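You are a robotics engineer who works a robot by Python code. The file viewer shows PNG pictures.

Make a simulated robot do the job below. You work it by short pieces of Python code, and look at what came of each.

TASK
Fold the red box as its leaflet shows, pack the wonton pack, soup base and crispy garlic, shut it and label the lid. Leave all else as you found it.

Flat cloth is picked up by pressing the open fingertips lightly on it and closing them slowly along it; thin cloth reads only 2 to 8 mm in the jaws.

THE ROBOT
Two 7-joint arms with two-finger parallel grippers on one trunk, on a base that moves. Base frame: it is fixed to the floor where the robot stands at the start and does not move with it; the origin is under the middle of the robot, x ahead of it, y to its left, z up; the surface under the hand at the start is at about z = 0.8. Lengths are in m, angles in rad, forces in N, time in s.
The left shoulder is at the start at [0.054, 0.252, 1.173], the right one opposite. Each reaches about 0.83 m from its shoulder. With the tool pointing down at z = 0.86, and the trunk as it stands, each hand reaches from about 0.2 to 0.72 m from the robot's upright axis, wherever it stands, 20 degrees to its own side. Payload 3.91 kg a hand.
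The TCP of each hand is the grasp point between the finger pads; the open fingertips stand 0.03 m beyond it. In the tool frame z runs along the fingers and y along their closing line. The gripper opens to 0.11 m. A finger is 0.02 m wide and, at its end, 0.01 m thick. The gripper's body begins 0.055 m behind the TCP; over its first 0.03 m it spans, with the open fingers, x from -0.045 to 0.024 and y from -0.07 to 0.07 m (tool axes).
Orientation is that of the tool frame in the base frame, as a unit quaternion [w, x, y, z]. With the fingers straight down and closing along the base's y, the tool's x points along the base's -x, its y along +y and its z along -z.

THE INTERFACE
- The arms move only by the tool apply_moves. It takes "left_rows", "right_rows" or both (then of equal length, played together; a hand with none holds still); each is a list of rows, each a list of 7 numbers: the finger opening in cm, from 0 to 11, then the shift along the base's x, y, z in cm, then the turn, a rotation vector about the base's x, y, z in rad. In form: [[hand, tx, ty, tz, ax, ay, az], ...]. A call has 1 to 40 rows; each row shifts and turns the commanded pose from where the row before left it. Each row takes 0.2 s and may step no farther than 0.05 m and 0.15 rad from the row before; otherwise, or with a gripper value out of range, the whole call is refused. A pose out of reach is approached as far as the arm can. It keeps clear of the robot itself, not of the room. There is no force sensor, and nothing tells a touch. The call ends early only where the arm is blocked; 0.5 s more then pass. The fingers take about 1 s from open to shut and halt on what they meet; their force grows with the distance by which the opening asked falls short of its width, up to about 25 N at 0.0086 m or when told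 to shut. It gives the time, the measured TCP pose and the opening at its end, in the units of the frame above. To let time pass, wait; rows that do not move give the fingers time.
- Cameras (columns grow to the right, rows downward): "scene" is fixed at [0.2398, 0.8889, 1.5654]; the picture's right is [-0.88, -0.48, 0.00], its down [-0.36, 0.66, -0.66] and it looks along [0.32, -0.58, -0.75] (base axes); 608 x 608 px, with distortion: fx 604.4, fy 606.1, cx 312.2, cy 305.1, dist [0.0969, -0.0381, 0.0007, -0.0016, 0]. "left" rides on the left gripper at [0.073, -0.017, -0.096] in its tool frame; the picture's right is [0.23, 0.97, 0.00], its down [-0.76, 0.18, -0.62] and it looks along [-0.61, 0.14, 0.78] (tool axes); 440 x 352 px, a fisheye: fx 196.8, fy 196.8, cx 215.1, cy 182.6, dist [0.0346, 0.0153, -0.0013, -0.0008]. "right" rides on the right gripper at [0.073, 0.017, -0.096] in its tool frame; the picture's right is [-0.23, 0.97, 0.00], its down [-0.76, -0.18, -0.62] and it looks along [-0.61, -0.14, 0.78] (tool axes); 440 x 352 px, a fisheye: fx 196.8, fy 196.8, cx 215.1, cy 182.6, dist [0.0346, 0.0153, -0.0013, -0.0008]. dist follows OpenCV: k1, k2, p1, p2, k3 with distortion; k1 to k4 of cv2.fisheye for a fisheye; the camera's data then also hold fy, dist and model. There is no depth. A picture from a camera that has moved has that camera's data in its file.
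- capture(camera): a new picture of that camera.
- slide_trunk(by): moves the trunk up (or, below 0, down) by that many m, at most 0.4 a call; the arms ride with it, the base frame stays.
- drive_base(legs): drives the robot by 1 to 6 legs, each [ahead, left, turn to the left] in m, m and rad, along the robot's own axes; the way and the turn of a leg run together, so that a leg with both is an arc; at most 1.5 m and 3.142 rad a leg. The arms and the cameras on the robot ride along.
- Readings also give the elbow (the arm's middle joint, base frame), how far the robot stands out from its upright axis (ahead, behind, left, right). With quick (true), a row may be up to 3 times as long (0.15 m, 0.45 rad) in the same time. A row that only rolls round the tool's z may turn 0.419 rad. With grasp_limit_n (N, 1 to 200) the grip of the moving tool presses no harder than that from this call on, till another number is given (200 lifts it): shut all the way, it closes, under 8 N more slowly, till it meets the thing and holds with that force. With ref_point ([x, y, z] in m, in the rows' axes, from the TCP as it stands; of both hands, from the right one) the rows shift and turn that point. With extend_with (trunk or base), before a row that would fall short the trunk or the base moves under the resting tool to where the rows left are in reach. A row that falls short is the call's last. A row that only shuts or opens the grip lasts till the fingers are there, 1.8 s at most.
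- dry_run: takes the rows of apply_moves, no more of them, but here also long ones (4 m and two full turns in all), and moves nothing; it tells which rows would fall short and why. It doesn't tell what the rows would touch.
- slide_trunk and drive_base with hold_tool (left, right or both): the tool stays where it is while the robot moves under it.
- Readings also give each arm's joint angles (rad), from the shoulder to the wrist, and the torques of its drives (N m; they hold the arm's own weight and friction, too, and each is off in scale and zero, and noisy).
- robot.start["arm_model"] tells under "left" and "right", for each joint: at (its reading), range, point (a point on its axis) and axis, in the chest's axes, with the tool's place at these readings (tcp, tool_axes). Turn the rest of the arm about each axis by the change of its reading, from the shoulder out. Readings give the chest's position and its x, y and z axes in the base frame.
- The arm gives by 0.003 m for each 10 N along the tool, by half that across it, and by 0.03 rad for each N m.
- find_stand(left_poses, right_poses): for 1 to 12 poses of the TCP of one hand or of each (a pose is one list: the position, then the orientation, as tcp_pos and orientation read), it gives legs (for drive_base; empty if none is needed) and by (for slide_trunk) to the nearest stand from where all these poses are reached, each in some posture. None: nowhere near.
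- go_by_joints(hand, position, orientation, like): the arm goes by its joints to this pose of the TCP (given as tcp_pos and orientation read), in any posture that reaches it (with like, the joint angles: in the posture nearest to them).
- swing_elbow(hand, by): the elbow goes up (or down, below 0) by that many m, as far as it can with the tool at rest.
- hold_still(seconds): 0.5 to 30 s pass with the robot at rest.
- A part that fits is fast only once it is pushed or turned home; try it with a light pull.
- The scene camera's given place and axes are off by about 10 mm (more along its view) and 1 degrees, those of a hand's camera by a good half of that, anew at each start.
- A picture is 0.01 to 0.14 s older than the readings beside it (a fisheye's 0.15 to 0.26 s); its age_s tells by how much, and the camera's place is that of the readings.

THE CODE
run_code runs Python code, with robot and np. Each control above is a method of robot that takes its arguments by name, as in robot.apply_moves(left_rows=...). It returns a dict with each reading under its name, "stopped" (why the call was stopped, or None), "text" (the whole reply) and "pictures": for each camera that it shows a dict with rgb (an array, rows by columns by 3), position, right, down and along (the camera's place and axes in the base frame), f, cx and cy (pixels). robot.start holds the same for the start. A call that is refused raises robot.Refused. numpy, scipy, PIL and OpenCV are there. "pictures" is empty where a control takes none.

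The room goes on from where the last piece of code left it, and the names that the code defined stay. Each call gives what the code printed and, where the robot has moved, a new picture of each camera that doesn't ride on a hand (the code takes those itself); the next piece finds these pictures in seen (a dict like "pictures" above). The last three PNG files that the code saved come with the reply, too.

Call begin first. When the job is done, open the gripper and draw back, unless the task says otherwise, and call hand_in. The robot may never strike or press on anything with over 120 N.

Request:
begin()

```text
The code runs in /workdir/runs/start0.
time: 0.0
left_tcp_pos: [0.5228, 0.0126, 1.003]
left_orientation: [0.0, 0.001, 1.0, 0.0]
left_finger_gap: 0.1101
left_joint angles: [2.107, 0.195, -1.7, 1.407, 1.717, -1.492, 1.197]
left_joint torques: [21.16, 1.43, 8.14, -1.68, -0.03, 0.0, 0.01]
left_elbow: [0.3845, 0.2888, 1.2105]
right_tcp_pos: [0.5694, -0.1128, 0.908]
right_orientation: [0.0, 0.0, 1.0, 0.0]
right_finger_gap: 0.1102
right_joint angles: [1.559, 0.323, -1.127, 1.344, -2.028, 1.758, -2.251]
right_joint torques: [15.88, -1.56, 5.62, 3.51, 0.3, -0.51, 0.25]
right_elbow: [0.3574, -0.3305, 1.0522]
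trunk travel left (down, up): [-0.433, 0.081]
robot x, y, heading: [-0.0017, -0.0007, 0.001]
stands out: [0.621, 0.28, 0.354, 0.411]
chest position: [0.0353, 0.0004, 1.1814]
chest axes: [[0.9201, 0.0, -0.3917], [0.0, 1.0, 0.0], [0.3917, 0.0, 0.9201]]
at 0 s; pictures: scene
```

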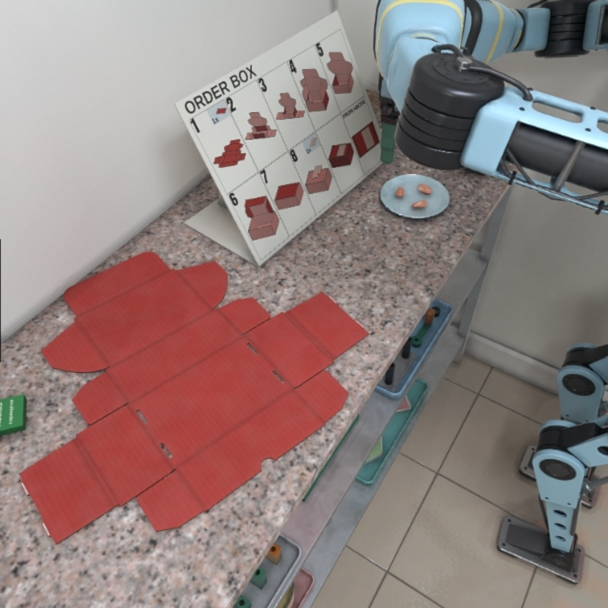

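```python
import numpy as np, cv2, os
from PIL import Image
print(robot.start.keys())
print(robot.start['text'] if 'text' in robot.start else '')
print(robot.start['arm_model'])
def save(p,name,scale=2):
    im=Image.fromarray(p['rgb']); im=im.resize((int(im.width*scale),int(im.height*scale)),Image.LANCZOS); im.save(name)
rl=robot.capture(camera='left'); rr=robot.capture(camera='right')
print(rl.keys()); print({k:v for k,v in rl['pictures']['left'].items() if k!='rgb'})
print({k:v for k,v in robot.start['pictures']['scene'].items() if k!='rgb'})
save(rl['pictures']['left'],'l.png'); save(rr['pictures']['right'],'r.png')
save(robot.start['pictures']['scene'],'s.png')
print([m for m in dir(robot) if not m.startswith('_')])
```

```text
dict_keys(['stopped', 'text', 'time', 'left_tcp_pos', 'left_orientation', 'left_finger_gap', 'left_joint angles', 'left_joint torques', 'left_elbow', 'right_tcp_pos', 'right_orientation', 'right_finger_gap', 'right_joint angles', 'right_joint torques', 'right_elbow', 'trunk travel left (down, up)', 'robot x, y, heading', 'stands out', 'chest position', 'chest axes', 'pictures', 'arm_model'])
time: 0.0
left_tcp_pos: [0.5228, 0.0126, 1.003]
left_orientation: [0.0, 0.001, 1.0, 0.0]
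left_finger_gap: 0.1101
left_joint angles: [2.107, 0.195, -1.7, 1.407, 1.717, -1.492, 1.197]
left_joint torques: [21.16, 1.43, 8.14, -1.68, -0.03, 0.0, 0.01]
left_elbow: [0.3845, 0.2888, 1.2105]
right_tcp_pos: [0.5694, -0.1128, 0.908]
right_orientation: [0.0, 0.0, 1.0, 0.0]
right_finger_gap: 0.1102
right_joint angles: [1.559, 0.323, -1.127, 1.344, -2.028, 1.758, -2.251]
right_joint torques: [15.88, -1.56, 5.62, 3.51, 0.3, -0.51, 0.25]
right_elbow: [0.3574, -0.3305, 1.0522]
trunk travel left (down, up): [-0.433, 0.081]
robot x, y, heading: [-0.0017, -0.0007, 0.001]
stands out: [0.621, 0.28, 0.354, 0.411]
chest position: [0.0353, 0.0004, 1.1814]
chest axes: [[0.9201, 0.0, -0.3917], [0.0, 1.0, 0.0], [0.3917, 0.0, 0.9201]]
{'left': {'at': [2.10644, 0.19548, -1.6996, 1.40726, 1.71688, -1.49156, 1.19747], 'range': [[-1.15192, 2.96706], [-0.40143, 2.56563], [-2.56563, 2.56563], [0.03491, 2.51327], [-2.86234, 2.86234], [-2.00713, 2.00713], [-3.00197, 3.00197]], 'point': [[0.02, 0.182, 0.0], [0.02, 0.252, 0.0], [0.1042, 0.2714, 0.05], [0.3077, 0.2875, 0.1663], [0.3674, 0.2067, 0.188], [0.4438, 0.0128, 0.2025], [0.4653, 0.0128, 0.1519]], 'axis': [[0.0, -1.0, 0.0], [-0.5104, 0.0, 0.8599], [-0.8436, -0.1943, -0.5007], [0.4847, 0.126, -0.8655], [-0.3655, 0.9282, -0.0696], [-0.8567, -0.3647, -0.3647], [-0.3917, 0.0001, 0.9201]], 'slides': [False, False, False, False, False, False, False], 'tcp': [0.5182, 0.0128, 0.0277], 'tool_axes': [[-0.9201, 0.0, -0.3917], [0.0, 1.0, -0.0001], [0.3917, -0.0001, -0.9201]]}, 'right': {'at': [1.55945, 0.32219, -1.12678, 1.34408, -2.02877, 1.7572, -2.252], 'range': [[-1.15192, 2.96706], [-0.40143, 2.56563], [-2.56563, 2.56563], [0.03491, 2.51327], [-2.86234, 2.86234], [-2.00713, 2.00713], [-3.00197, 3.00197]], 'point': [[0.02, -0.182, 0.0], [0.02, -0.252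, 0.0], [0.1147, -0.2836, -0.0011], [0.3444, -0.3317, 0.0092], [0.419, -0.2717, 0.0466], [0.5227, -0.1122, 0.1329], [0.5443, -0.1122, 0.0823]], 'axis': [[0.0, -1.0, 0.0], [-0.0114, 0.0, -0.9999], [0.9485, -0.3166, -0.0108], [-0.1258, -0.4075, 0.9045], [0.4966, 0.7634, 0.413], [-0.7147, 0.6297, -0.3045], [0.392, 0.0, -0.92]], 'slides': [False, False, False, False, False, False, False], 'tcp': [0.5972, -0.1122, -0.0419], 'tool_axes': [[-0.92, -0.0001, -0.392], [-0.0001, 1.0, 0.0], [0.392, 0.0, -0.92]]}}
dict_keys(['stopped', 'text', 'taken', 'pictures'])
{'position': array([ 0.4501, -0.0037,  1.1   ]), 'right': array([-0.2278,  0.9737,  0.0012]), 'down': array([0.7621, 0.1776, 0.6227]), 'along': array([ 0.6061,  0.1428, -0.7825]), 'f': 196.8, 'cx': 215.1, 'cy': 182.6, 'fy': 196.8, 'dist': array([ 0.0346,  0.0153, -0.0013, -0.0008]), 'model': 'fisheye', 'age_s': 0.168}
{'position': array([0.2398, 0.8889, 1.5654]), 'right': array([-0.8766, -0.4812,  0.    ]), 'down': array([-0.3617,  0.6589, -0.6596]), 'along': array([ 0.3174, -0.5782, -0.7516]), 'f': 604.4, 'cx': 312.2, 'cy': 305.1, 'fy': 606.1, 'dist': array([ 0.0969, -0.0381,  0.0007, -0.0016,  0.    ]), 'model': 'radial', 'age_s': 0.071}
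['Refused', 'start']
at 0 s; pictures: l.png, r.png, s.png
```

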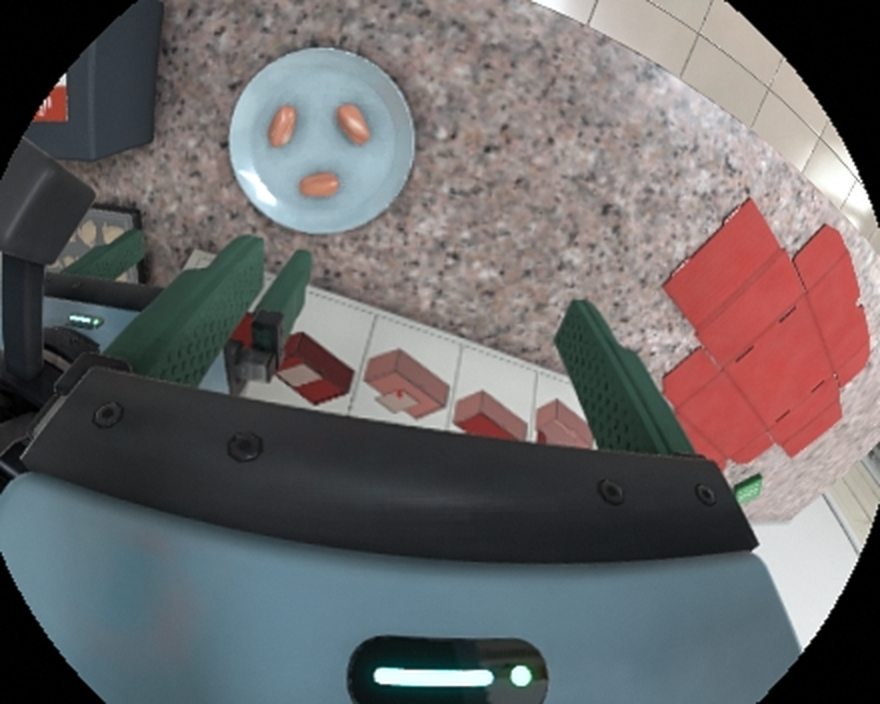

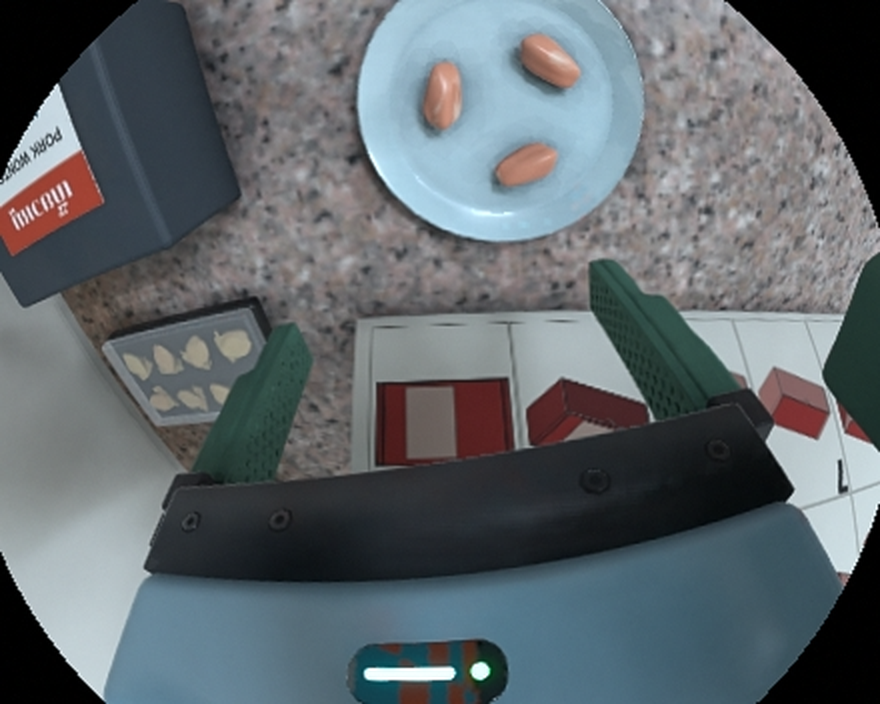

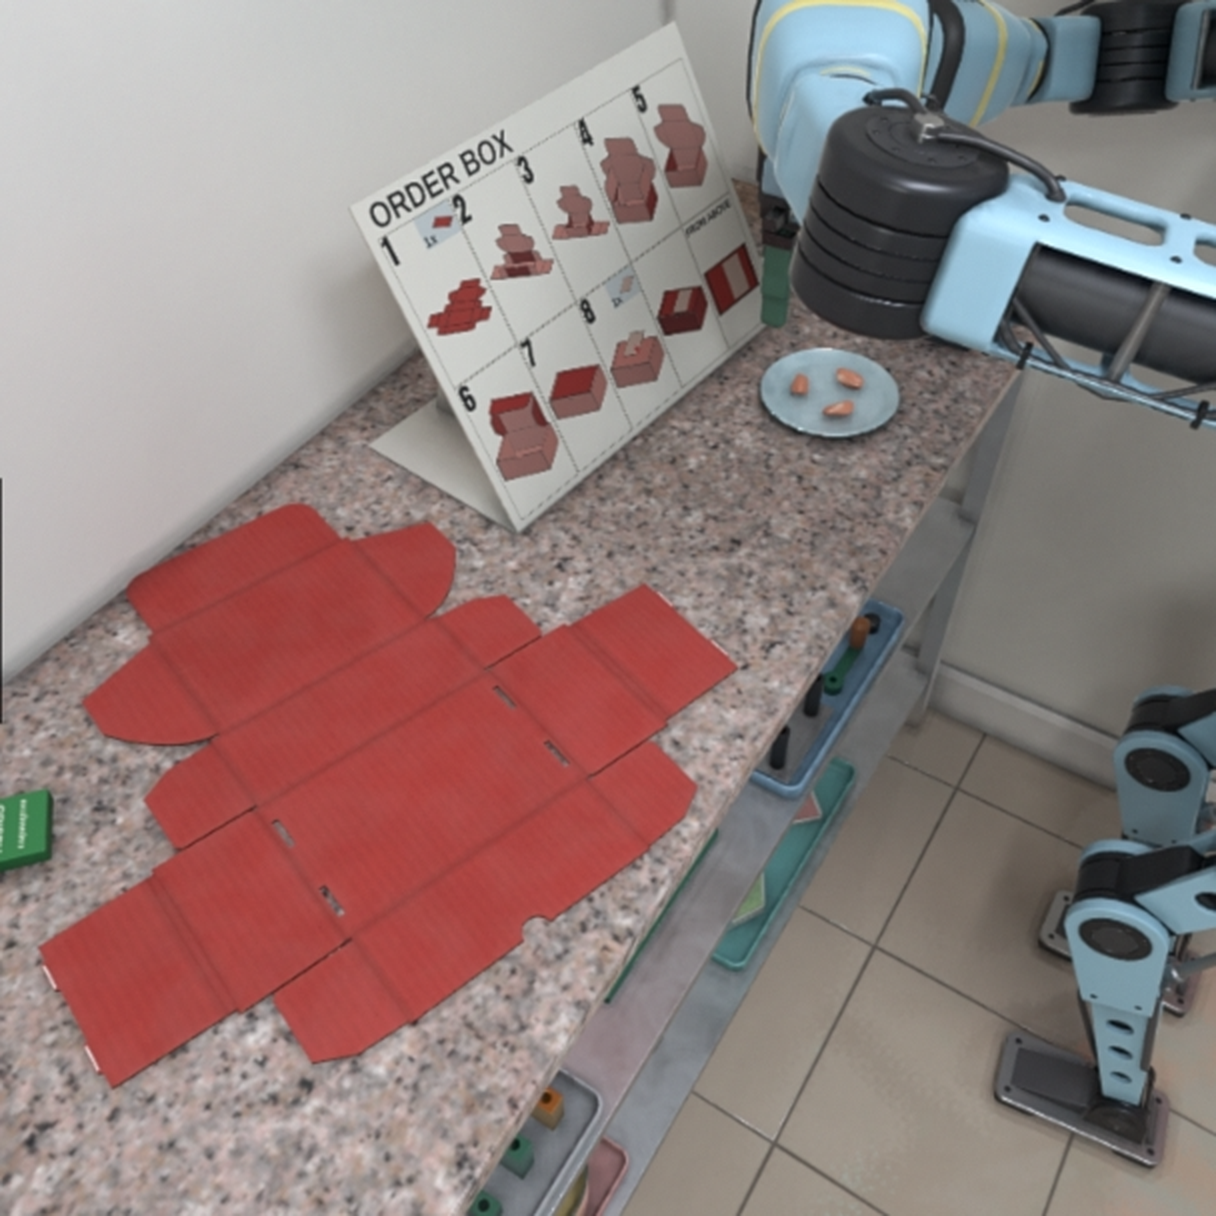

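```python
lib = r'''
import numpy as np, cv2, pickle
from PIL import Image, ImageDraw
from scipy.spatial.transform import Rotation as Rot
def cam_R(p): return np.array([p['right'],p['down'],p['along']],float)
def proj(p,X):
    X=np.asarray(X,float); sh=X.shape[:-1]
    c=(X.reshape(-1,3)-p['position'])@cam_R(p).T
    d=p['dist']
    if p['model']=='fisheye':
        r=np.hypot(c[:,0],c[:,1]); th=np.arctan2(r,c[:,2])
        td=th*(1+d[0]*th**2+d[1]*th**4+d[2]*th**6+d[3]*th**8)
        s=td/np.maximum(r,1e-9); u=c[:,0]*s; v=c[:,1]*s
        bad=th>1.45
    else:
        z=np.maximum(c[:,2],1e-6); x=c[:,0]/z; y=c[:,1]/z; r2=x*x+y*y
        k=1+d[0]*r2+d[1]*r2**2+d[4]*r2**3
        u=x*k+2*d[2]*x*y+d[3]*(r2+2*x*x); v=y*k+d[2]*(r2+2*y*y)+2*d[3]*x*y
        bad=(c[:,2]<0.01)|(r2>1.0)
    o=np.stack([u*p['f']+p['cx'],v*p['fy']+p['cy']],-1); o[bad]=-1e4
    return o.reshape(sh+(2,))
def ray(p,uv):
    uv=np.asarray(uv,float).reshape(-1,2); d=np.array(p['dist'],float)
    K=np.array([[p['f'],0,p['cx']],[0,p['fy'],p['cy']],[0,0,1.]])
    if p['model']=='fisheye':
        x=(uv[:,0]-p['cx'])/p['f']; y=(uv[:,1]-p['cy'])/p['fy']; td=np.hypot(x,y); th=td.copy()
        for i in range(30): th=td/(1+d[0]*th**2+d[1]*th**4+d[2]*th**6+d[3]*th**8)
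        s=np.sin(th)/np.maximum(td,1e-9); c=np.stack([x*s,y*s,np.cos(th)],-1)
    else:
        n=cv2.undistortPoints(uv.reshape(-1,1,2),K,d).reshape(-1,2); c=np.c_[n,np.ones(len(n))]; c/=np.linalg.norm(c,axis=1,keepdims=True)
    return c@cam_R(p)
def onz(p,uv,z):
    r=ray(p,uv); t=(z-p['position'][2])/r[:,2]; return np.squeeze(p['position']+r*t[:,None])
def onplane(p,uv,P0,n):
    r=ray(p,uv); t=((np.asarray(P0)-p['position'])@n)/(r@n); return np.squeeze(p['position']+r*t[:,None])
def tri(obs):
    A=np.zeros((3,3)); b=np.zeros(3)
    for p,uv in obs:
        r=ray(p,uv)[0]; M=np.eye(3)-np.outer(r,r); A+=M; b+=M@p['position']
    X=np.linalg.solve(A,b)
    return X,[float(np.linalg.norm(proj(p,X)-np.array(uv))) for p,uv in obs]
def warp(p,X):
    m=proj(p,X).astype(np.float32); return cv2.remap(p['rgb'],m[...,0],m[...,1],cv2.INTER_CUBIC)
def ortho(p,x0,x1,y0,y1,z,name=None,res=0.001,grid=0.05):
    # picture up=+x, left=+y
    xs=np.arange(x1,x0,-res); ys=np.arange(y1,y0,-res)
    X=np.stack(np.meshgrid(xs,ys,indexing='ij')+(np.full((len(xs),len(ys)),z),) if isinstance(np.meshgrid(xs,ys),tuple) else list(np.meshgrid(xs,ys,indexing='ij'))+[np.full((len(xs),len(ys)),z)],-1)
    im=warp(p,X)
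    if name is None: return im
    im=Image.fromarray(im); dr=ImageDraw.Draw(im,'RGBA')
    if grid:
        for x in np.arange(np.ceil(x0/grid)*grid,x1,grid):
            v=(x1-x)/res; dr.line([(0,v),(im.width,v)],fill=(0,255,255,60)); dr.text((2,v-10),'%.2f'%x,fill=(255,255,0,255))
        for y in np.arange(np.ceil(y0/grid)*grid,y1,grid):
            u=(y1-y)/res; dr.line([(u,0),(u,im.height)],fill=(0,255,255,60)); dr.text((u+2,2),'%.2f'%y,fill=(255,255,0,255))
    im.save(name)
def view(p,target,fov,name=None,size=900,up=(0,0,1)):
    a=np.asarray(target,float)-p['position']; a/=np.linalg.norm(a)
    r=np.cross(a,up); r/=np.linalg.norm(r); d=np.cross(a,r)
    f=size/2/np.tan(np.radians(fov)/2); u,v=np.meshgrid(np.arange(size)-size/2,np.arange(size)-size/2)
    X=p['position']+a+u[...,None]/f*r+v[...,None]/f*d
    im=warp(p,X)
    if name: Image.fromarray(im).save(name)
    return dict(rgb=im,position=p['position'],right=r,down=d,along=a,f=f,fy=f,cx=size/2,cy=size/2,dist=np.zeros(5),model='radial')
def save(p,name,scale=2,rot=False):
    im=Image.fromarray(p['rgb']); im=im.resize((int(im.width*scale),int(im.height*scale)),Image.LANCZOS)
    if rot: im=im.rotate(180)
    im.save(name)
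def crop(p,u0,v0,u1,v1,name,scale=4,ticks=20):
    im=Image.fromarray(p['rgb'][v0:v1,u0:u1]); im=im.resize((int(im.width*scale),int(im.height*scale)),Image.BICUBIC)
    dr=ImageDraw.Draw(im)
    if ticks:
        for u in range((u0//ticks+1)*ticks,u1,ticks):
            x=(u-u0+.5)*scale; dr.line([(x,0),(x,8)],fill=(0,255,255)); dr.text((x+2,8),str(u),fill=(0,255,255))
        for v in range((v0//ticks+1)*ticks,v1,ticks):
            y=(v-v0+.5)*scale; dr.line([(0,y),(8,y)],fill=(0,255,255)); dr.text((10,y-4),str(v),fill=(0,255,255))
    im.save(name)
def q2R(q): return Rot.from_quat([q[1],q[2],q[3],q[0]]).as_matrix()
def R2q(R):
    q=Rot.from_matrix(R).as_quat(); return [q[3],q[0],q[1],q[2]]
'''
open('lib.py','w').write(lib); exec(lib)
S0=robot.start['pictures']['scene']; L0=rl['pictures']['left']; R0=rr['pictures']['right']
ortho(S0,0.2,1.1,-0.4,0.95,0.8,'o.png',res=0.00125)
crop(S0,170,0,400,275,'c.png',scale=4.5,ticks=0)
```

```text
at 0 s; pictures: o.png, c.png
```

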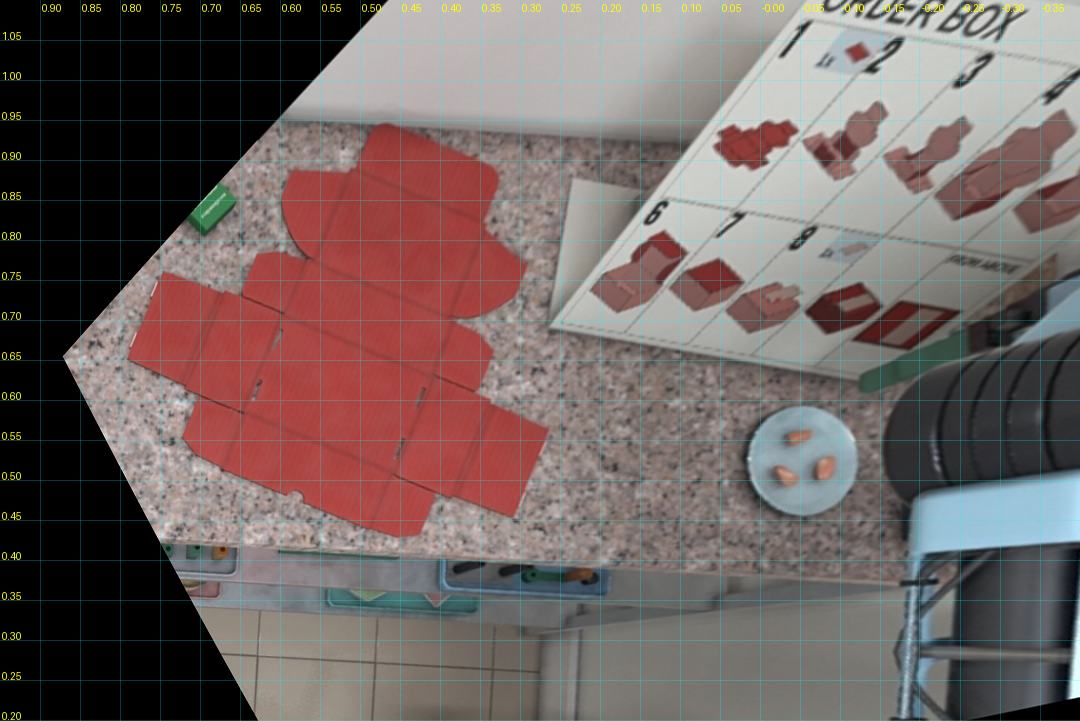

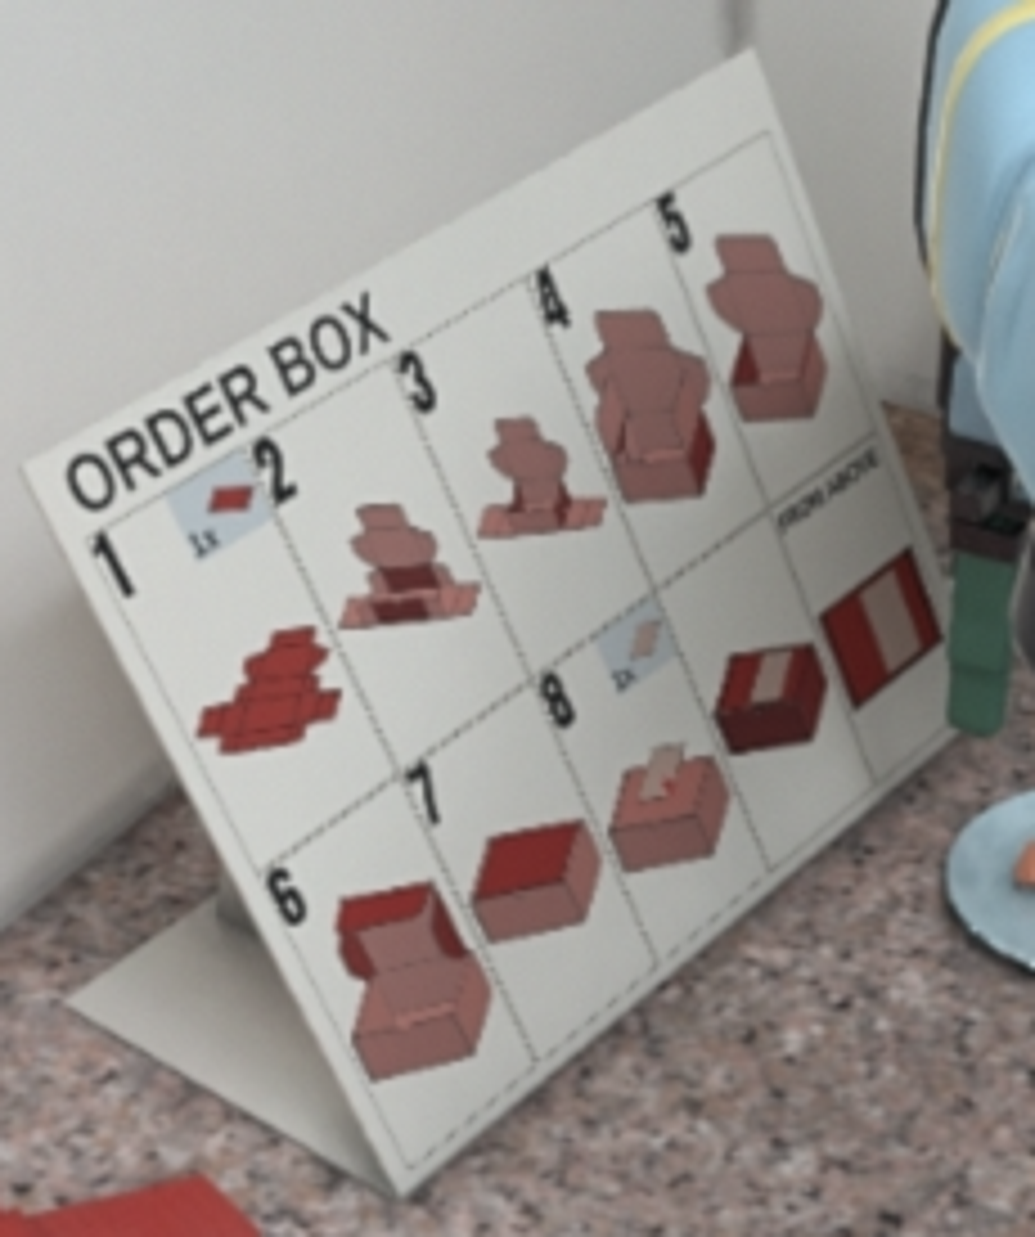

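```python
lib2 = r'''
RD=np.array([[-1,0,0],[0,1,0],[0,0,-1.]])
def rx(d): return Rot.from_euler('x',d,degrees=True).as_matrix()
def ry(d): return Rot.from_euler('y',d,degrees=True).as_matrix()
def rz(d): return Rot.from_euler('z',d,degrees=True).as_matrix()
def rv(ax,d): ax=np.asarray(ax,float); return Rot.from_rotvec(ax/np.linalg.norm(ax)*np.radians(d)).as_matrix()
def Rzy(z,y):
    z=np.asarray(z,float); z=z/np.linalg.norm(z); y=np.asarray(y,float); y=y-z*(y@z); y/=np.linalg.norm(y); return np.c_[np.cross(y,z),y,z]
def Rzx(z,x):
    z=np.asarray(z,float); z=z/np.linalg.norm(z); x=np.asarray(x,float); x=x-z*(x@z); x/=np.linalg.norm(x); return np.c_[x,np.cross(z,x),z]
def meas(h,r=None):
    r=r or ST['last']; return np.array(r[h+'_tcp_pos']),q2R(r[h+'_orientation'])
def sync(hs=('left','right')):
    for h in hs:
        p,R=meas(h); CMD[h][0]=p; CMD[h][1]=R
def report(hs=('left','right')):
    r=ST['last']
    for h in hs:
        p,R=meas(h); e=(p-CMD[h][0])*1000; a=np.degrees(Rot.from_matrix(R@CMD[h][1].T).as_rotvec())
        print(h[0].upper(),'p',p.round(4),'err mm',e.round(1),'deg',a.round(1),'gap %.4f'%r[h+'_finger_gap'],'q',np.round(r[h+'_joint angles'],2),'elb',np.round(r[h+'_elbow'],2))
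def path_rows(start,wps,v,w):
    # start=(p,R,g); wps list of (p,R,g[,nrows]); returns list of segs
    segs=[]; p,R,g=start
    for wp in wps:
        p1=p if wp[0] is None else np.array(wp[0],float); R1=R if wp[1] is None else wp[1]; g1=g if len(wp)<3 or wp[2] is None else wp[2]
        d=p1-p; a=Rot.from_matrix(R1@R.T).as_rotvec()
        n=max(1,int(np.ceil(max(np.linalg.norm(d)/v,np.linalg.norm(a)/w)-1e-6)))
        if len(wp)>3: n=max(n,wp[3])
        segs.append([d,a,g,g1,n]); p,R,g=p1,R1,g1
    return segs
def make_rows(left,right,v,w,ramp=False):
    S={}
    if left is not None: S['left']=path_rows(CMD['left'],left,v,w)
    if right is not None: S['right']=path_rows(CMD['right'],right,v,w)
    if len(S)==2:
        m=max(len(S['left']),len(S['right']))
        for h in S:
            while len(S[h])<m: g=S[h][-1][3]; S[h].append([np.zeros(3),np.zeros(3),g,g,1])
        for a,b in zip(S['left'],S['right']): a[4]=b[4]=max(a[4],b[4])
    rows={}
    for h in S:
        rows[h]=[]
        for d,a,g0,g1,n in S[h]:
            for i in range(n):
                g=g0+(g1-g0)*(i+1)/n if ramp else g1
                rows[h].append([float(g)]+[float(x) for x in d/n*100]+[float(x) for x in a/n])
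    return rows
def mv(left=None,right=None,v=0.03,w=0.12,quiet=False,ramp=False,**kw):
    if isinstance(left,tuple): left=[left]
    if isinstance(right,tuple): right=[right]
    rows=make_rows(left,right,v,w,ramp); N=len(next(iter(rows.values())))
    for i in range(0,N,40):
        r=robot.apply_moves(**{h+'_rows':rows[h][i:i+40] for h in rows},**kw); ST['last']=r
        for h in rows:
            for row in rows[h][i:i+40]:
                CMD[h][0]=CMD[h][0]+np.array(row[1:4])/100; CMD[h][1]=Rot.from_rotvec(row[4:7]).as_matrix()@CMD[h][1]; CMD[h][2]=row[0]
        if r['stopped']:
            print('STOPPED:',r['stopped']); report(list(rows)); sync(list(rows)); ST['stop']=r['stopped']
            raise RuntimeError('stopped')
    if not quiet: report(list(rows))
    return r
def dry(left=None,right=None,v=0.045,w=0.14):
    if isinstance(left,tuple): left=[left]
    if isinstance(right,tuple): right=[right]
    rows={}
    for h,wps in (('left',left),('right',right)):
        if wps is None: continue
        rows[h+'_rows']=[[float(g1)]+[float(x) for x in d*100]+[float(x) for x in a] for d,a,g0,g1,n in path_rows(CMD[h],wps,v,w)]
    r=robot.dry_run(**rows); print(r['text']); return r
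def gbj(h,p,R,like=None):
    kw={} if like is None else dict(like=[float(x) for x in like])
    r=robot.go_by_joints(hand=h,position=[float(x) for x in p],orientation=[float(x) for x in R2q(R)],**kw); ST['last']=r
    if r['stopped']: print('STOPPED',r['stopped'])
    sync([h]); report([h]); return r
def cap(c):
    p=robot.capture(camera=c)['pictures'][c]; p['t']=ST['last']['time']
    if c!='scene': p['tool']=meas(c); p['gap']=ST['last'][c+'_finger_gap']
    PICS.append(p); p['id']=len(PICS)-1; p['cam']=c
    return p
def drive(legs,**kw):
    r=robot.drive_base(legs=legs,**kw); ST['last']=r; sync(); print(r['stopped'],r['robot x, y, heading'],r['stands out']); report(); return r
def trunk(by,**kw):
    r=robot.slide_trunk(by=by,**kw); ST['last']=r; sync(); print(r['stopped'],r['trunk travel left (down, up)'],r['chest position'],r['chest axes']); report(); return r
'''
open('lib2.py','w').write(lib2); exec(lib2)
np.set_printoptions(suppress=True,linewidth=200)
ST={'last':robot.start}; CMD={'left':[None,None,11.],'right':[None,None,11.]}; sync(); PICS=[]
print(CMD)
dry(left=([0.54,0.12,1.05],ry(-35)@RD))
```

```text
{'left': [array([0.5228, 0.0126, 1.003 ]), array([[-0.999998,  0.002   ,  0.      ],
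       [ 0.002   ,  0.999998,  0.      ],
       [ 0.      ,  0.      , -1.      ]]), 11.0], 'right': [array([ 0.5694, -0.1128,  0.908 ]), array([[-1.,  0.,  0.],
       [ 0.,  1.,  0.],
       [ 0.,  0., -1.]]), 11.0]}
every row is in reach
at 0 s; pictures: scene
```

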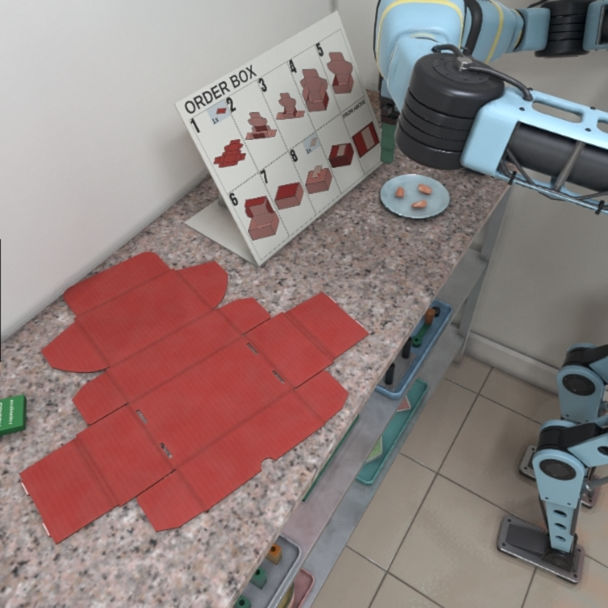

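```python
BL=onz(S0,(259,266),0.8); BR=onz(S0,(383,163),0.8); print(BL,BR)
e=(BR-BL)/np.linalg.norm(BR-BL)
TL=onplane(S0,(175,103),BL,e); print(TL)
up=(TL-BL)/np.linalg.norm(TL-BL); n=np.cross(e,up); print(n,np.linalg.norm(TL-BL))
TR=onplane(S0,(337,11),BL,n); print(TR,(TR-TL)@e)
def planeview(p,O,e,up,W,H,name,res=0.0004,m=0.01):
    u,v=np.meshgrid(np.arange(-m,W+m,res),np.arange(H+m,-m,-res))
    Image.fromarray(warp(p,O+u[...,None]*e+v[...,None]*up)).save(name)
planeview(S0,BL,e,up,0.44,0.3,'c.png')
LF=dict(BL=BL,e=e,up=up,n=n)
```

```text
[0.69071266 0.26461511 0.8       ] [ 0.62331525 -0.11993314  0.8       ]
[0.83778284 0.23883903 1.05959688]
[-0.85382872  0.14964531  0.49858078] 0.2994738419401818
[ 0.76591733 -0.1673093   1.05842828] 0.41245686840075935
at 0 s; pictures: c.png
```

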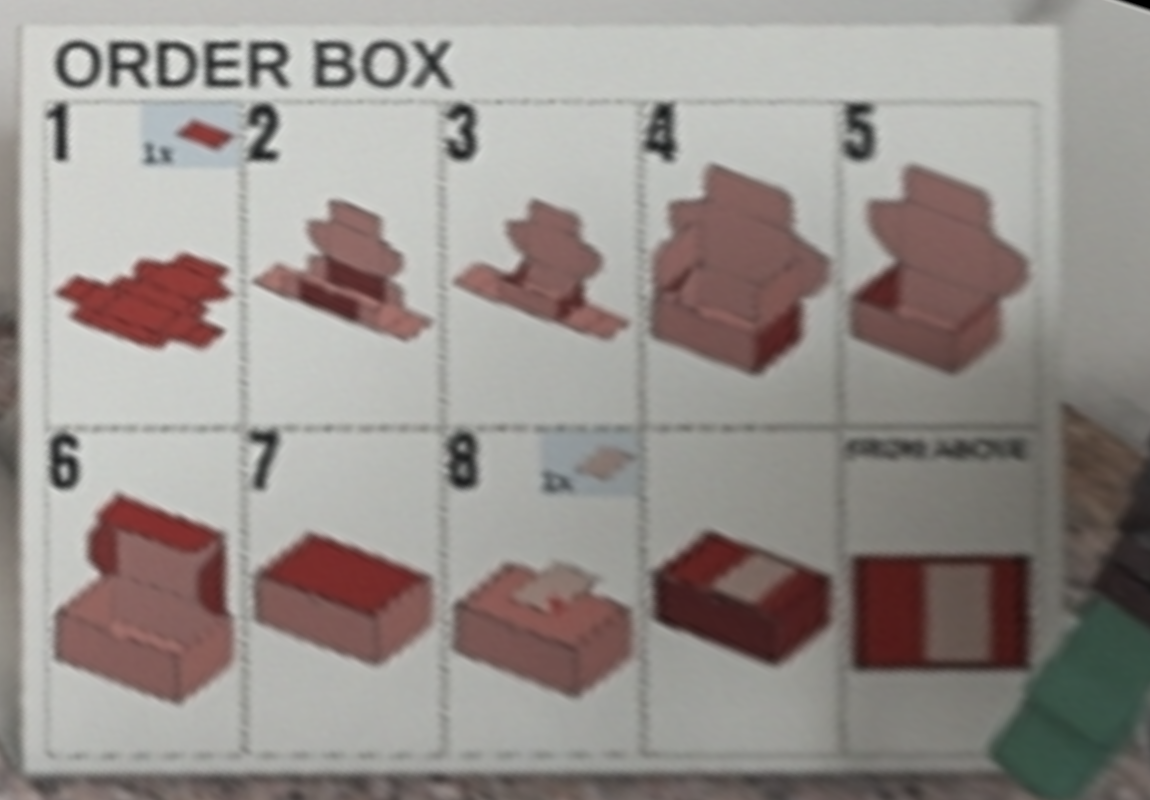

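```python
CO={'left':np.array([0.073,-0.017,-0.096]),'right':np.array([0.073,0.017,-0.096])}
Rl=Rzy(-n,-e)
T=BL+e*0.11+up*0.17
p=T+0.19*n-Rl@CO['left']; print(p)
dry(left=[([0.52,0.12,1.08],RD),(p,Rl)])
```

```text
[0.71373408 0.16616274 1.0575095 ]
every row is in reach
at 0 s; pictures: scene
```

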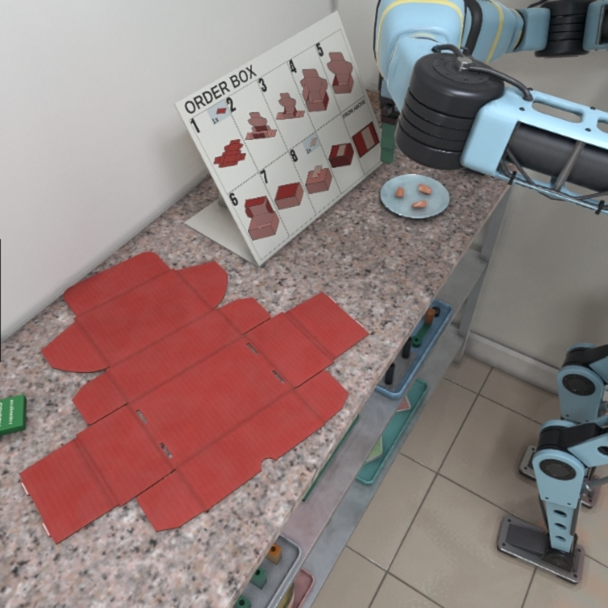

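```python
mv(left=[([0.52,0.12,1.08],RD),(p+0.02*n,Rl)])
a=cap('left'); save(a,'l.png',2,rot=True)
planeview(a,BL,e,up,0.44,0.3,'c.png')
```

```text
L p [0.6967 0.1702 1.0681] err mm [0.  1.  0.6] deg [-0.1  0.1 -0.2] gap 0.1101 q [ 2.06  0.66 -1.73  1.62  0.68 -0.84  1.22] elb [0.33 0.43 1.2 ]
at 3 s; pictures: scene, l.png, c.png
```

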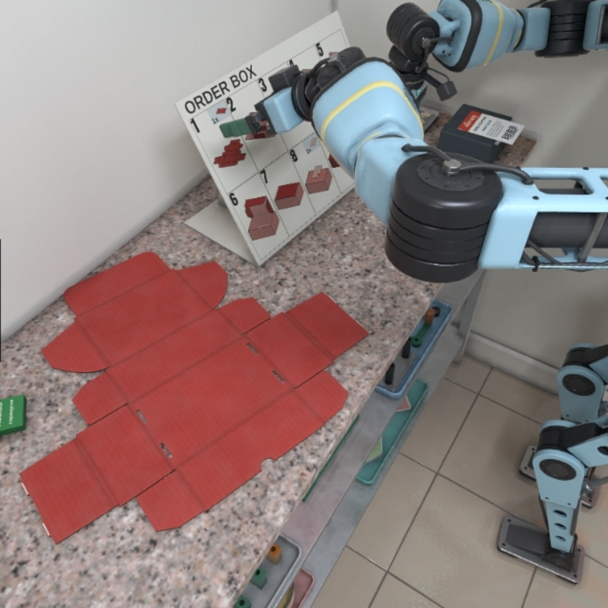

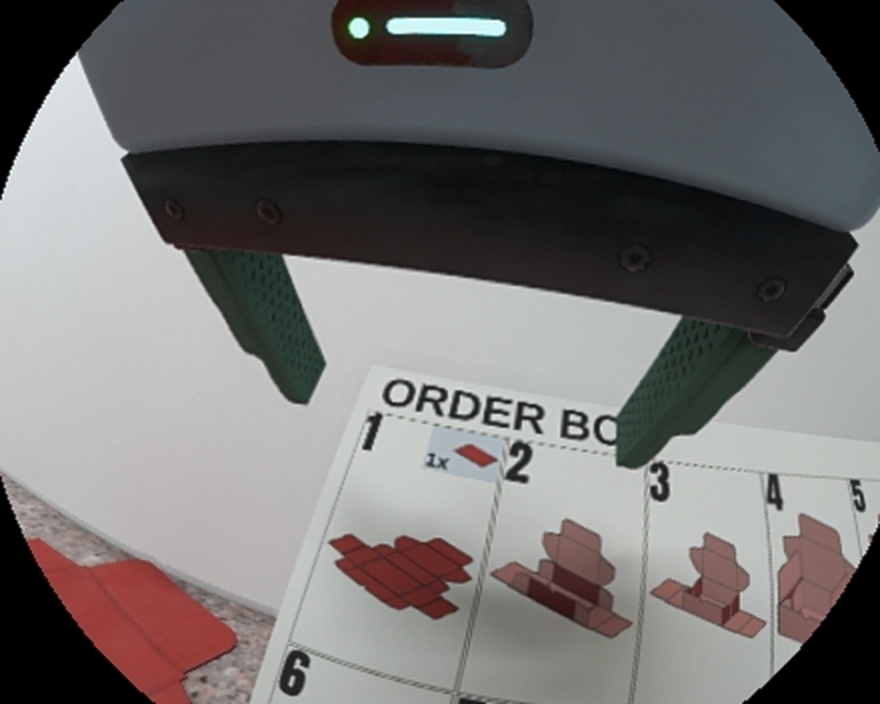

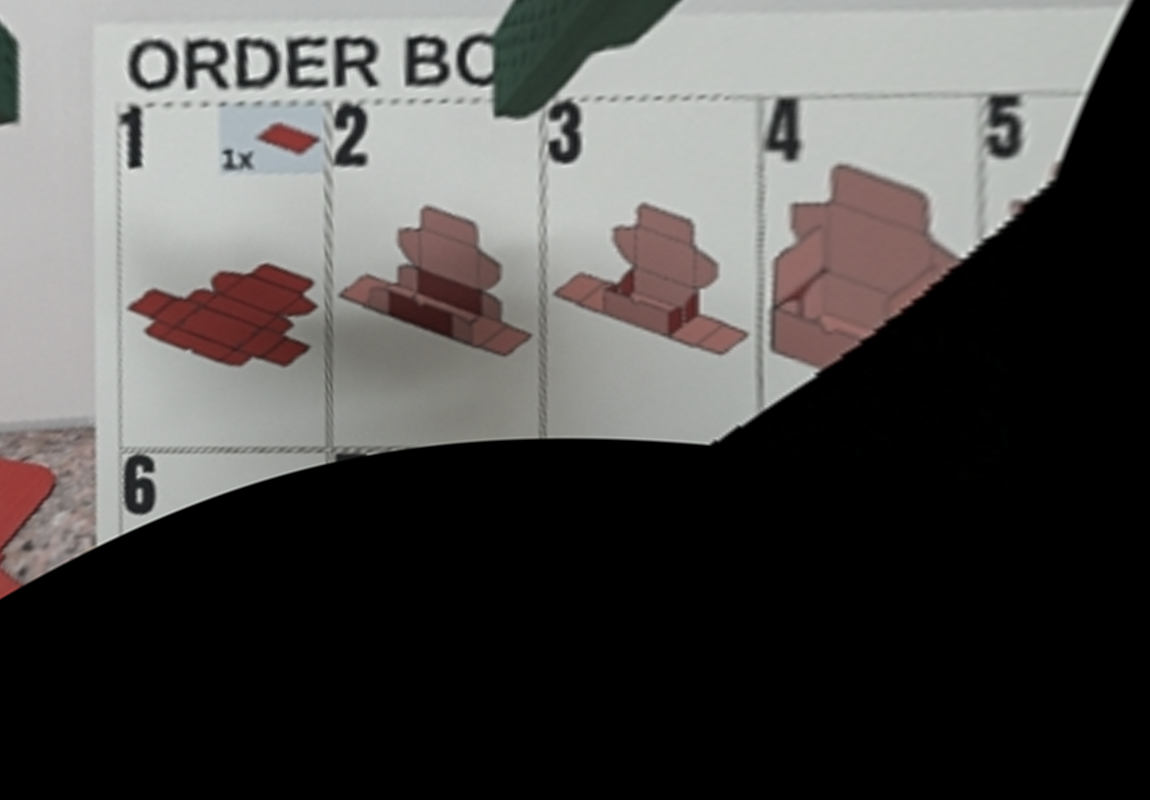

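```python
print(tri([(S0,(175,103)),(a,(254,169))]))
crop(a,200,0,440,200,'c.png',4)
crop(L0,290,80,440,270,'c2.png',5)
crop(S0,0,240,400,560,'c3.png',3)
```

```text
(array([0.85181623, 0.21962404, 1.05439382]), [5.200314942922033, 5.480011235082055])
at 3 s; pictures: c.png, c2.png, c3.png
```

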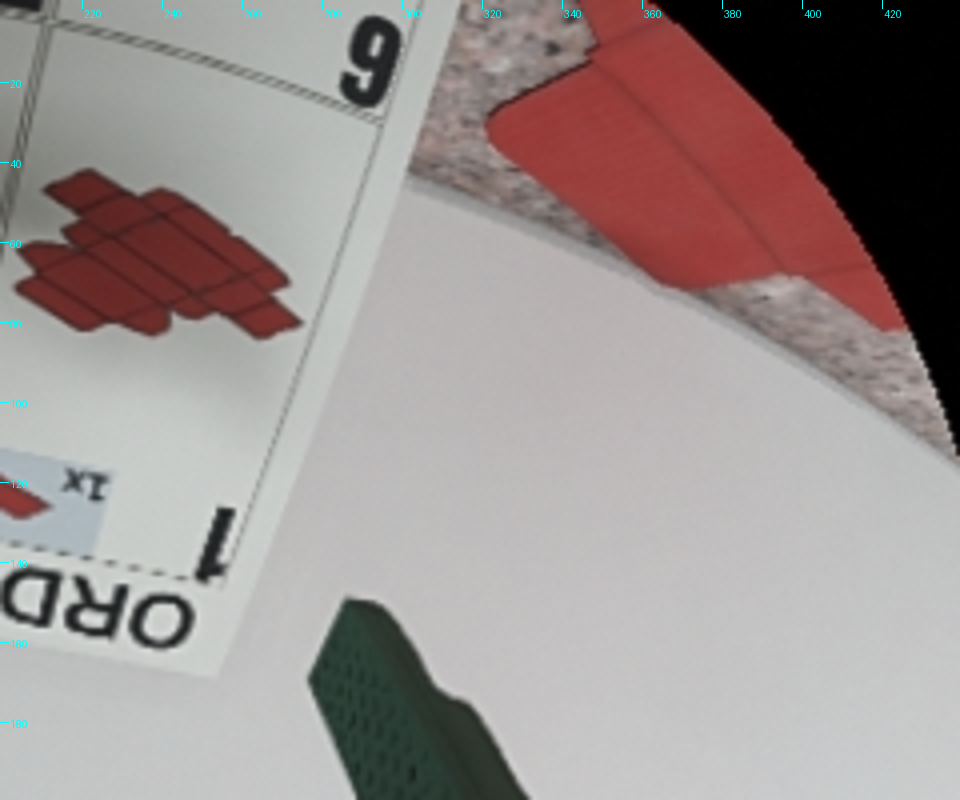

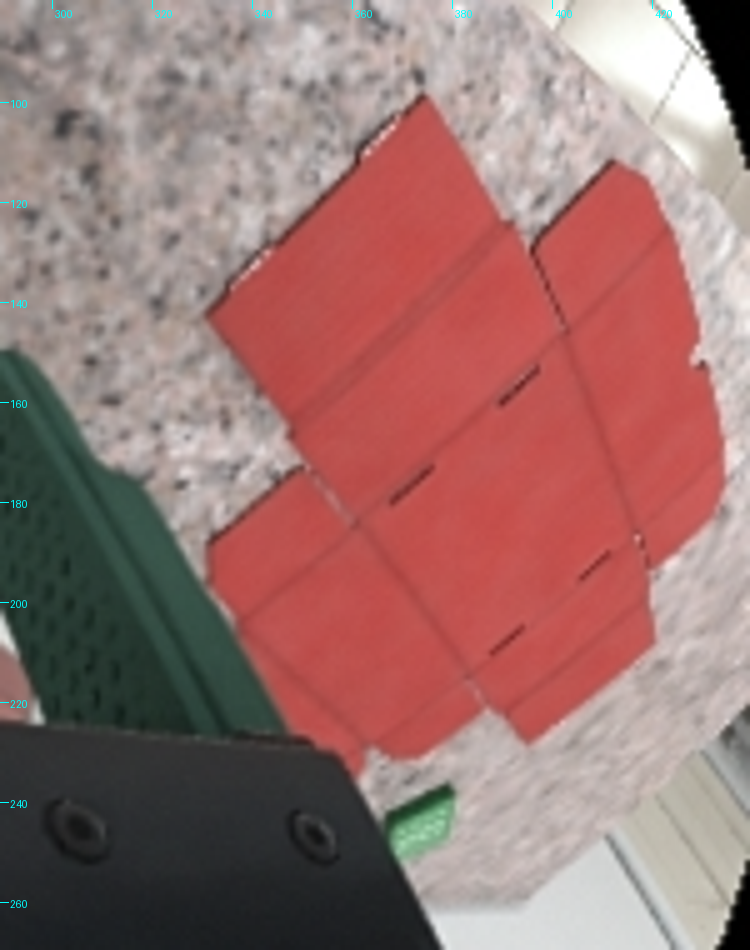

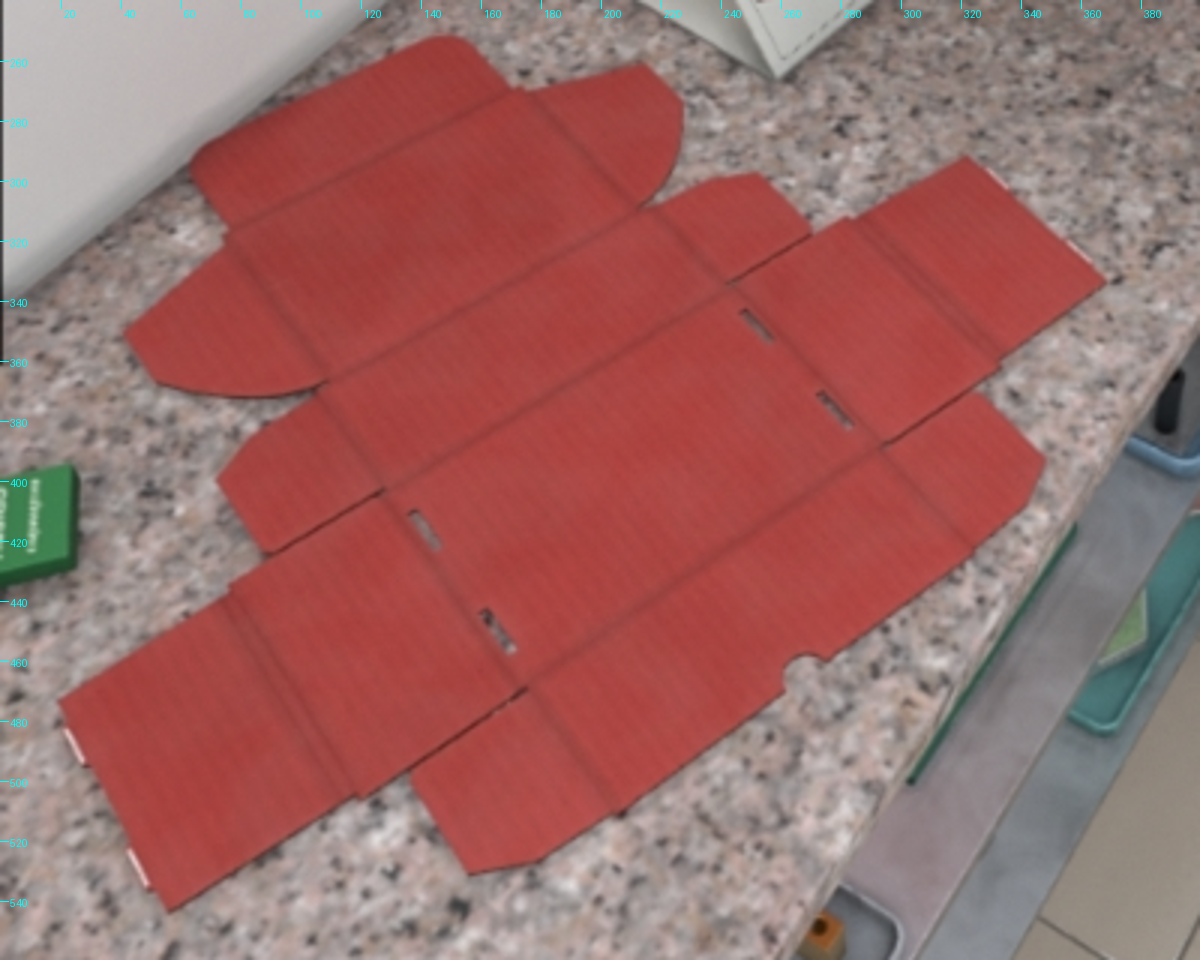

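```python
lp=[]
for (u,v) in [(0.30,0.18),(0.13,0.07)]:
    T=BL+e*u+up*v
    p=T+0.215*n-Rl@CO['left']
    if v<0.1: p=p+np.array([0,0,0.01])
    print(p)
    dry(left=(p,Rl))
    if u>0.2: 
        mv(right=([0.5,-0.2,1.05],RD))
    mv(left=(p,Rl)); lp.append(cap('left'))
planeview(lp[0],BL,e,up,0.46,0.3,'c.png');planeview(lp[1],BL,e,up,0.46,0.3,'c2.png')
```

```text
[ 0.66449914 -0.01810424  1.07864245]
every row is in reach
STOPPED: stopped in row 2 (right hand): the arm was blocked; the commanded pose is now the measured one
R p [ 0.5616 -0.1179  0.9215] err mm [  61.6   82.1 -128.5] deg [-0.1  0.   0. ] gap 0.1102 q [ 1.56  0.35 -1.12  1.4  -2.01  1.78 -2.23] elb [ 0.36 -0.34  1.06]
Traceback (most recent call last):
  File "code8", line 10, in <module>
    mv(right=([0.5,-0.2,1.05],RD))
    ~~^^^^^^^^^^^^^^^^^^^^^^^^^^^^
RuntimeError: stopped
at 4 s; pictures: scene
```

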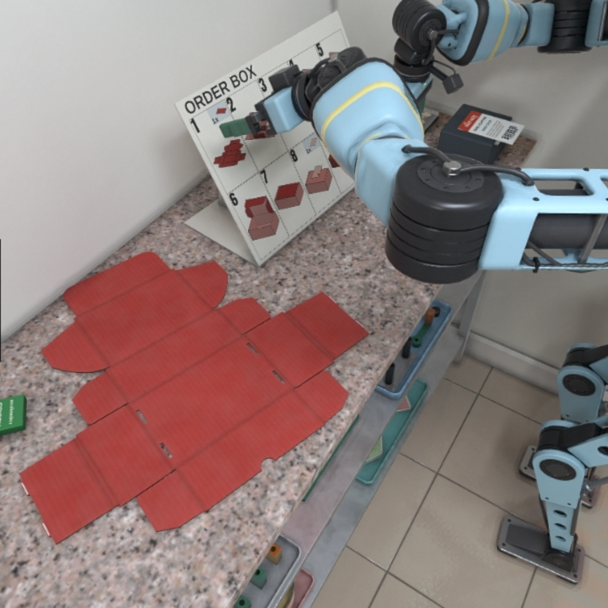

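```python
print(ST['last']['text'])
print(onz(S0,[(470,355),(520,378),(555,393)],0.0))
print(onz(S0,[(540,142),(510,185)],0.8))
b=cap('right'); save(b,'r.png',2,rot=True)
```

```text
time: 4.2
left_tcp_pos: [0.6982, 0.1719, 1.0676]
left_orientation: [0.498, 0.074, 0.863, -0.045]
left_finger_gap: 0.1101
left_joint angles: [2.059, 0.656, -1.731, 1.621, 0.675, -0.841, 1.222]
left_joint torques: [21.48, 0.56, 8.96, -1.17, -0.54, 0.26, 0.02]
left_elbow: [0.3345, 0.433, 1.1967]
right_tcp_pos: [0.5616, -0.1179, 0.9215]
right_orientation: [0.0, 0.0, 1.0, -0.001]
right_finger_gap: 0.1102
right_joint angles: [1.562, 0.349, -1.117, 1.395, -2.012, 1.782, -2.232]
right_joint torques: [16.61, -0.37, 5.83, 3.61, 0.38, -0.45, 0.29]
right_elbow: [0.3558, -0.3405, 1.0579]
right joints allow a turn about the tool's z of: [5.411, -0.698]
trunk travel left (down, up): [-0.434, 0.08]
robot x, y, heading: [-0.0017, -0.0007, 0.001]
stands out: [0.739, 0.28, 0.505, 0.419]
chest position: [0.0348, 0.0015, 1.1813]
chest axes: [[0.9211, -0.0003, -0.3893], [0.0, 1.0, -0.0007], [0.3893, 0.0007, 0.9211]]
stopped in row 2 (right hand): the arm was blocked; the commanded pose is now the measured one
[[ 0.35693553 -0.37276297  0.        ]
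 [ 0.19476753 -0.36266892  0.        ]
 [ 0.08903026 -0.35992424  0.        ]]
[[ 0.35651951 -0.34637224  0.8       ]
 [ 0.36835925 -0.17253301  0.8       ]]
at 4 s; pictures: r.png
```

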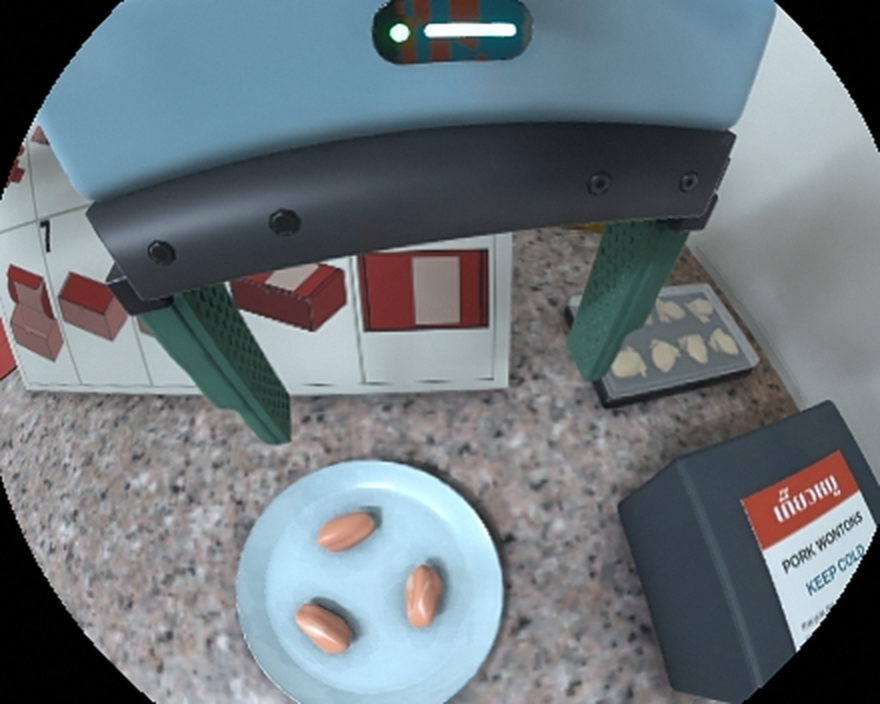

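```python
mv(left=([0.62,0.17,1.10],Rl))
drive([[0,0.2,0]])
print(ST['last']['text'])
```

```text
L p [0.6197 0.1707 1.1002] err mm [-0.3  0.7  0.2] deg [-0.2  0.1  0. ] gap 0.1101 q [ 2.15  0.79 -1.71  1.96  0.68 -1.04  1.31] elb [0.31 0.46 1.21]
None [0.0019, 0.1972, 0.003] [0.661, 0.28, 0.536, 0.419]
L p [0.6181 0.3702 1.099 ] err mm [0. 0. 0.] deg [0. 0. 0.] gap 0.1101 q [ 2.15  0.79 -1.71  1.96  0.68 -1.03  1.31] elb [0.3  0.67 1.21]
R p [0.5612 0.0815 0.919 ] err mm [0. 0. 0.] deg [0. 0. 0.] gap 0.1102 q [ 1.57  0.35 -1.11  1.4  -2.01  1.79 -2.23] elb [ 0.36 -0.14  1.06]
time: 8.0
left_tcp_pos: [0.6181, 0.3702, 1.099]
left_orientation: [0.499, 0.072, 0.862, -0.045]
left_finger_gap: 0.1101
left_joint angles: [2.15, 0.791, -1.709, 1.96, 0.682, -1.035, 1.311]
left_joint torques: [18.45, -0.28, 8.87, -1.32, -0.67, 0.22, 0.02]
left_elbow: [0.3043, 0.6667, 1.211]
right_tcp_pos: [0.5612, 0.0815, 0.919]
right_orientation: [-0.001, -0.003, 1.0, -0.001]
right_finger_gap: 0.1102
right_joint angles: [1.571, 0.353, -1.114, 1.405, -2.009, 1.791, -2.227]
right_joint torques: [15.44, -0.83, 6.35, 3.37, 0.28, -0.45, 0.31]
right_elbow: [0.3567, -0.144, 1.0564]
trunk travel left (down, up): [-0.431, 0.083]
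robot x, y, heading: [0.0019, 0.1972, 0.003]
stands out: [0.661, 0.28, 0.536, 0.419]
chest position: [0.0357, 0.198, 1.1774]
chest axes: [[0.9183, 0.0036, -0.396], [-0.0045, 1.0, -0.0014], [0.396, 0.003, 0.9183]]
at 8 s; pictures: scene
```

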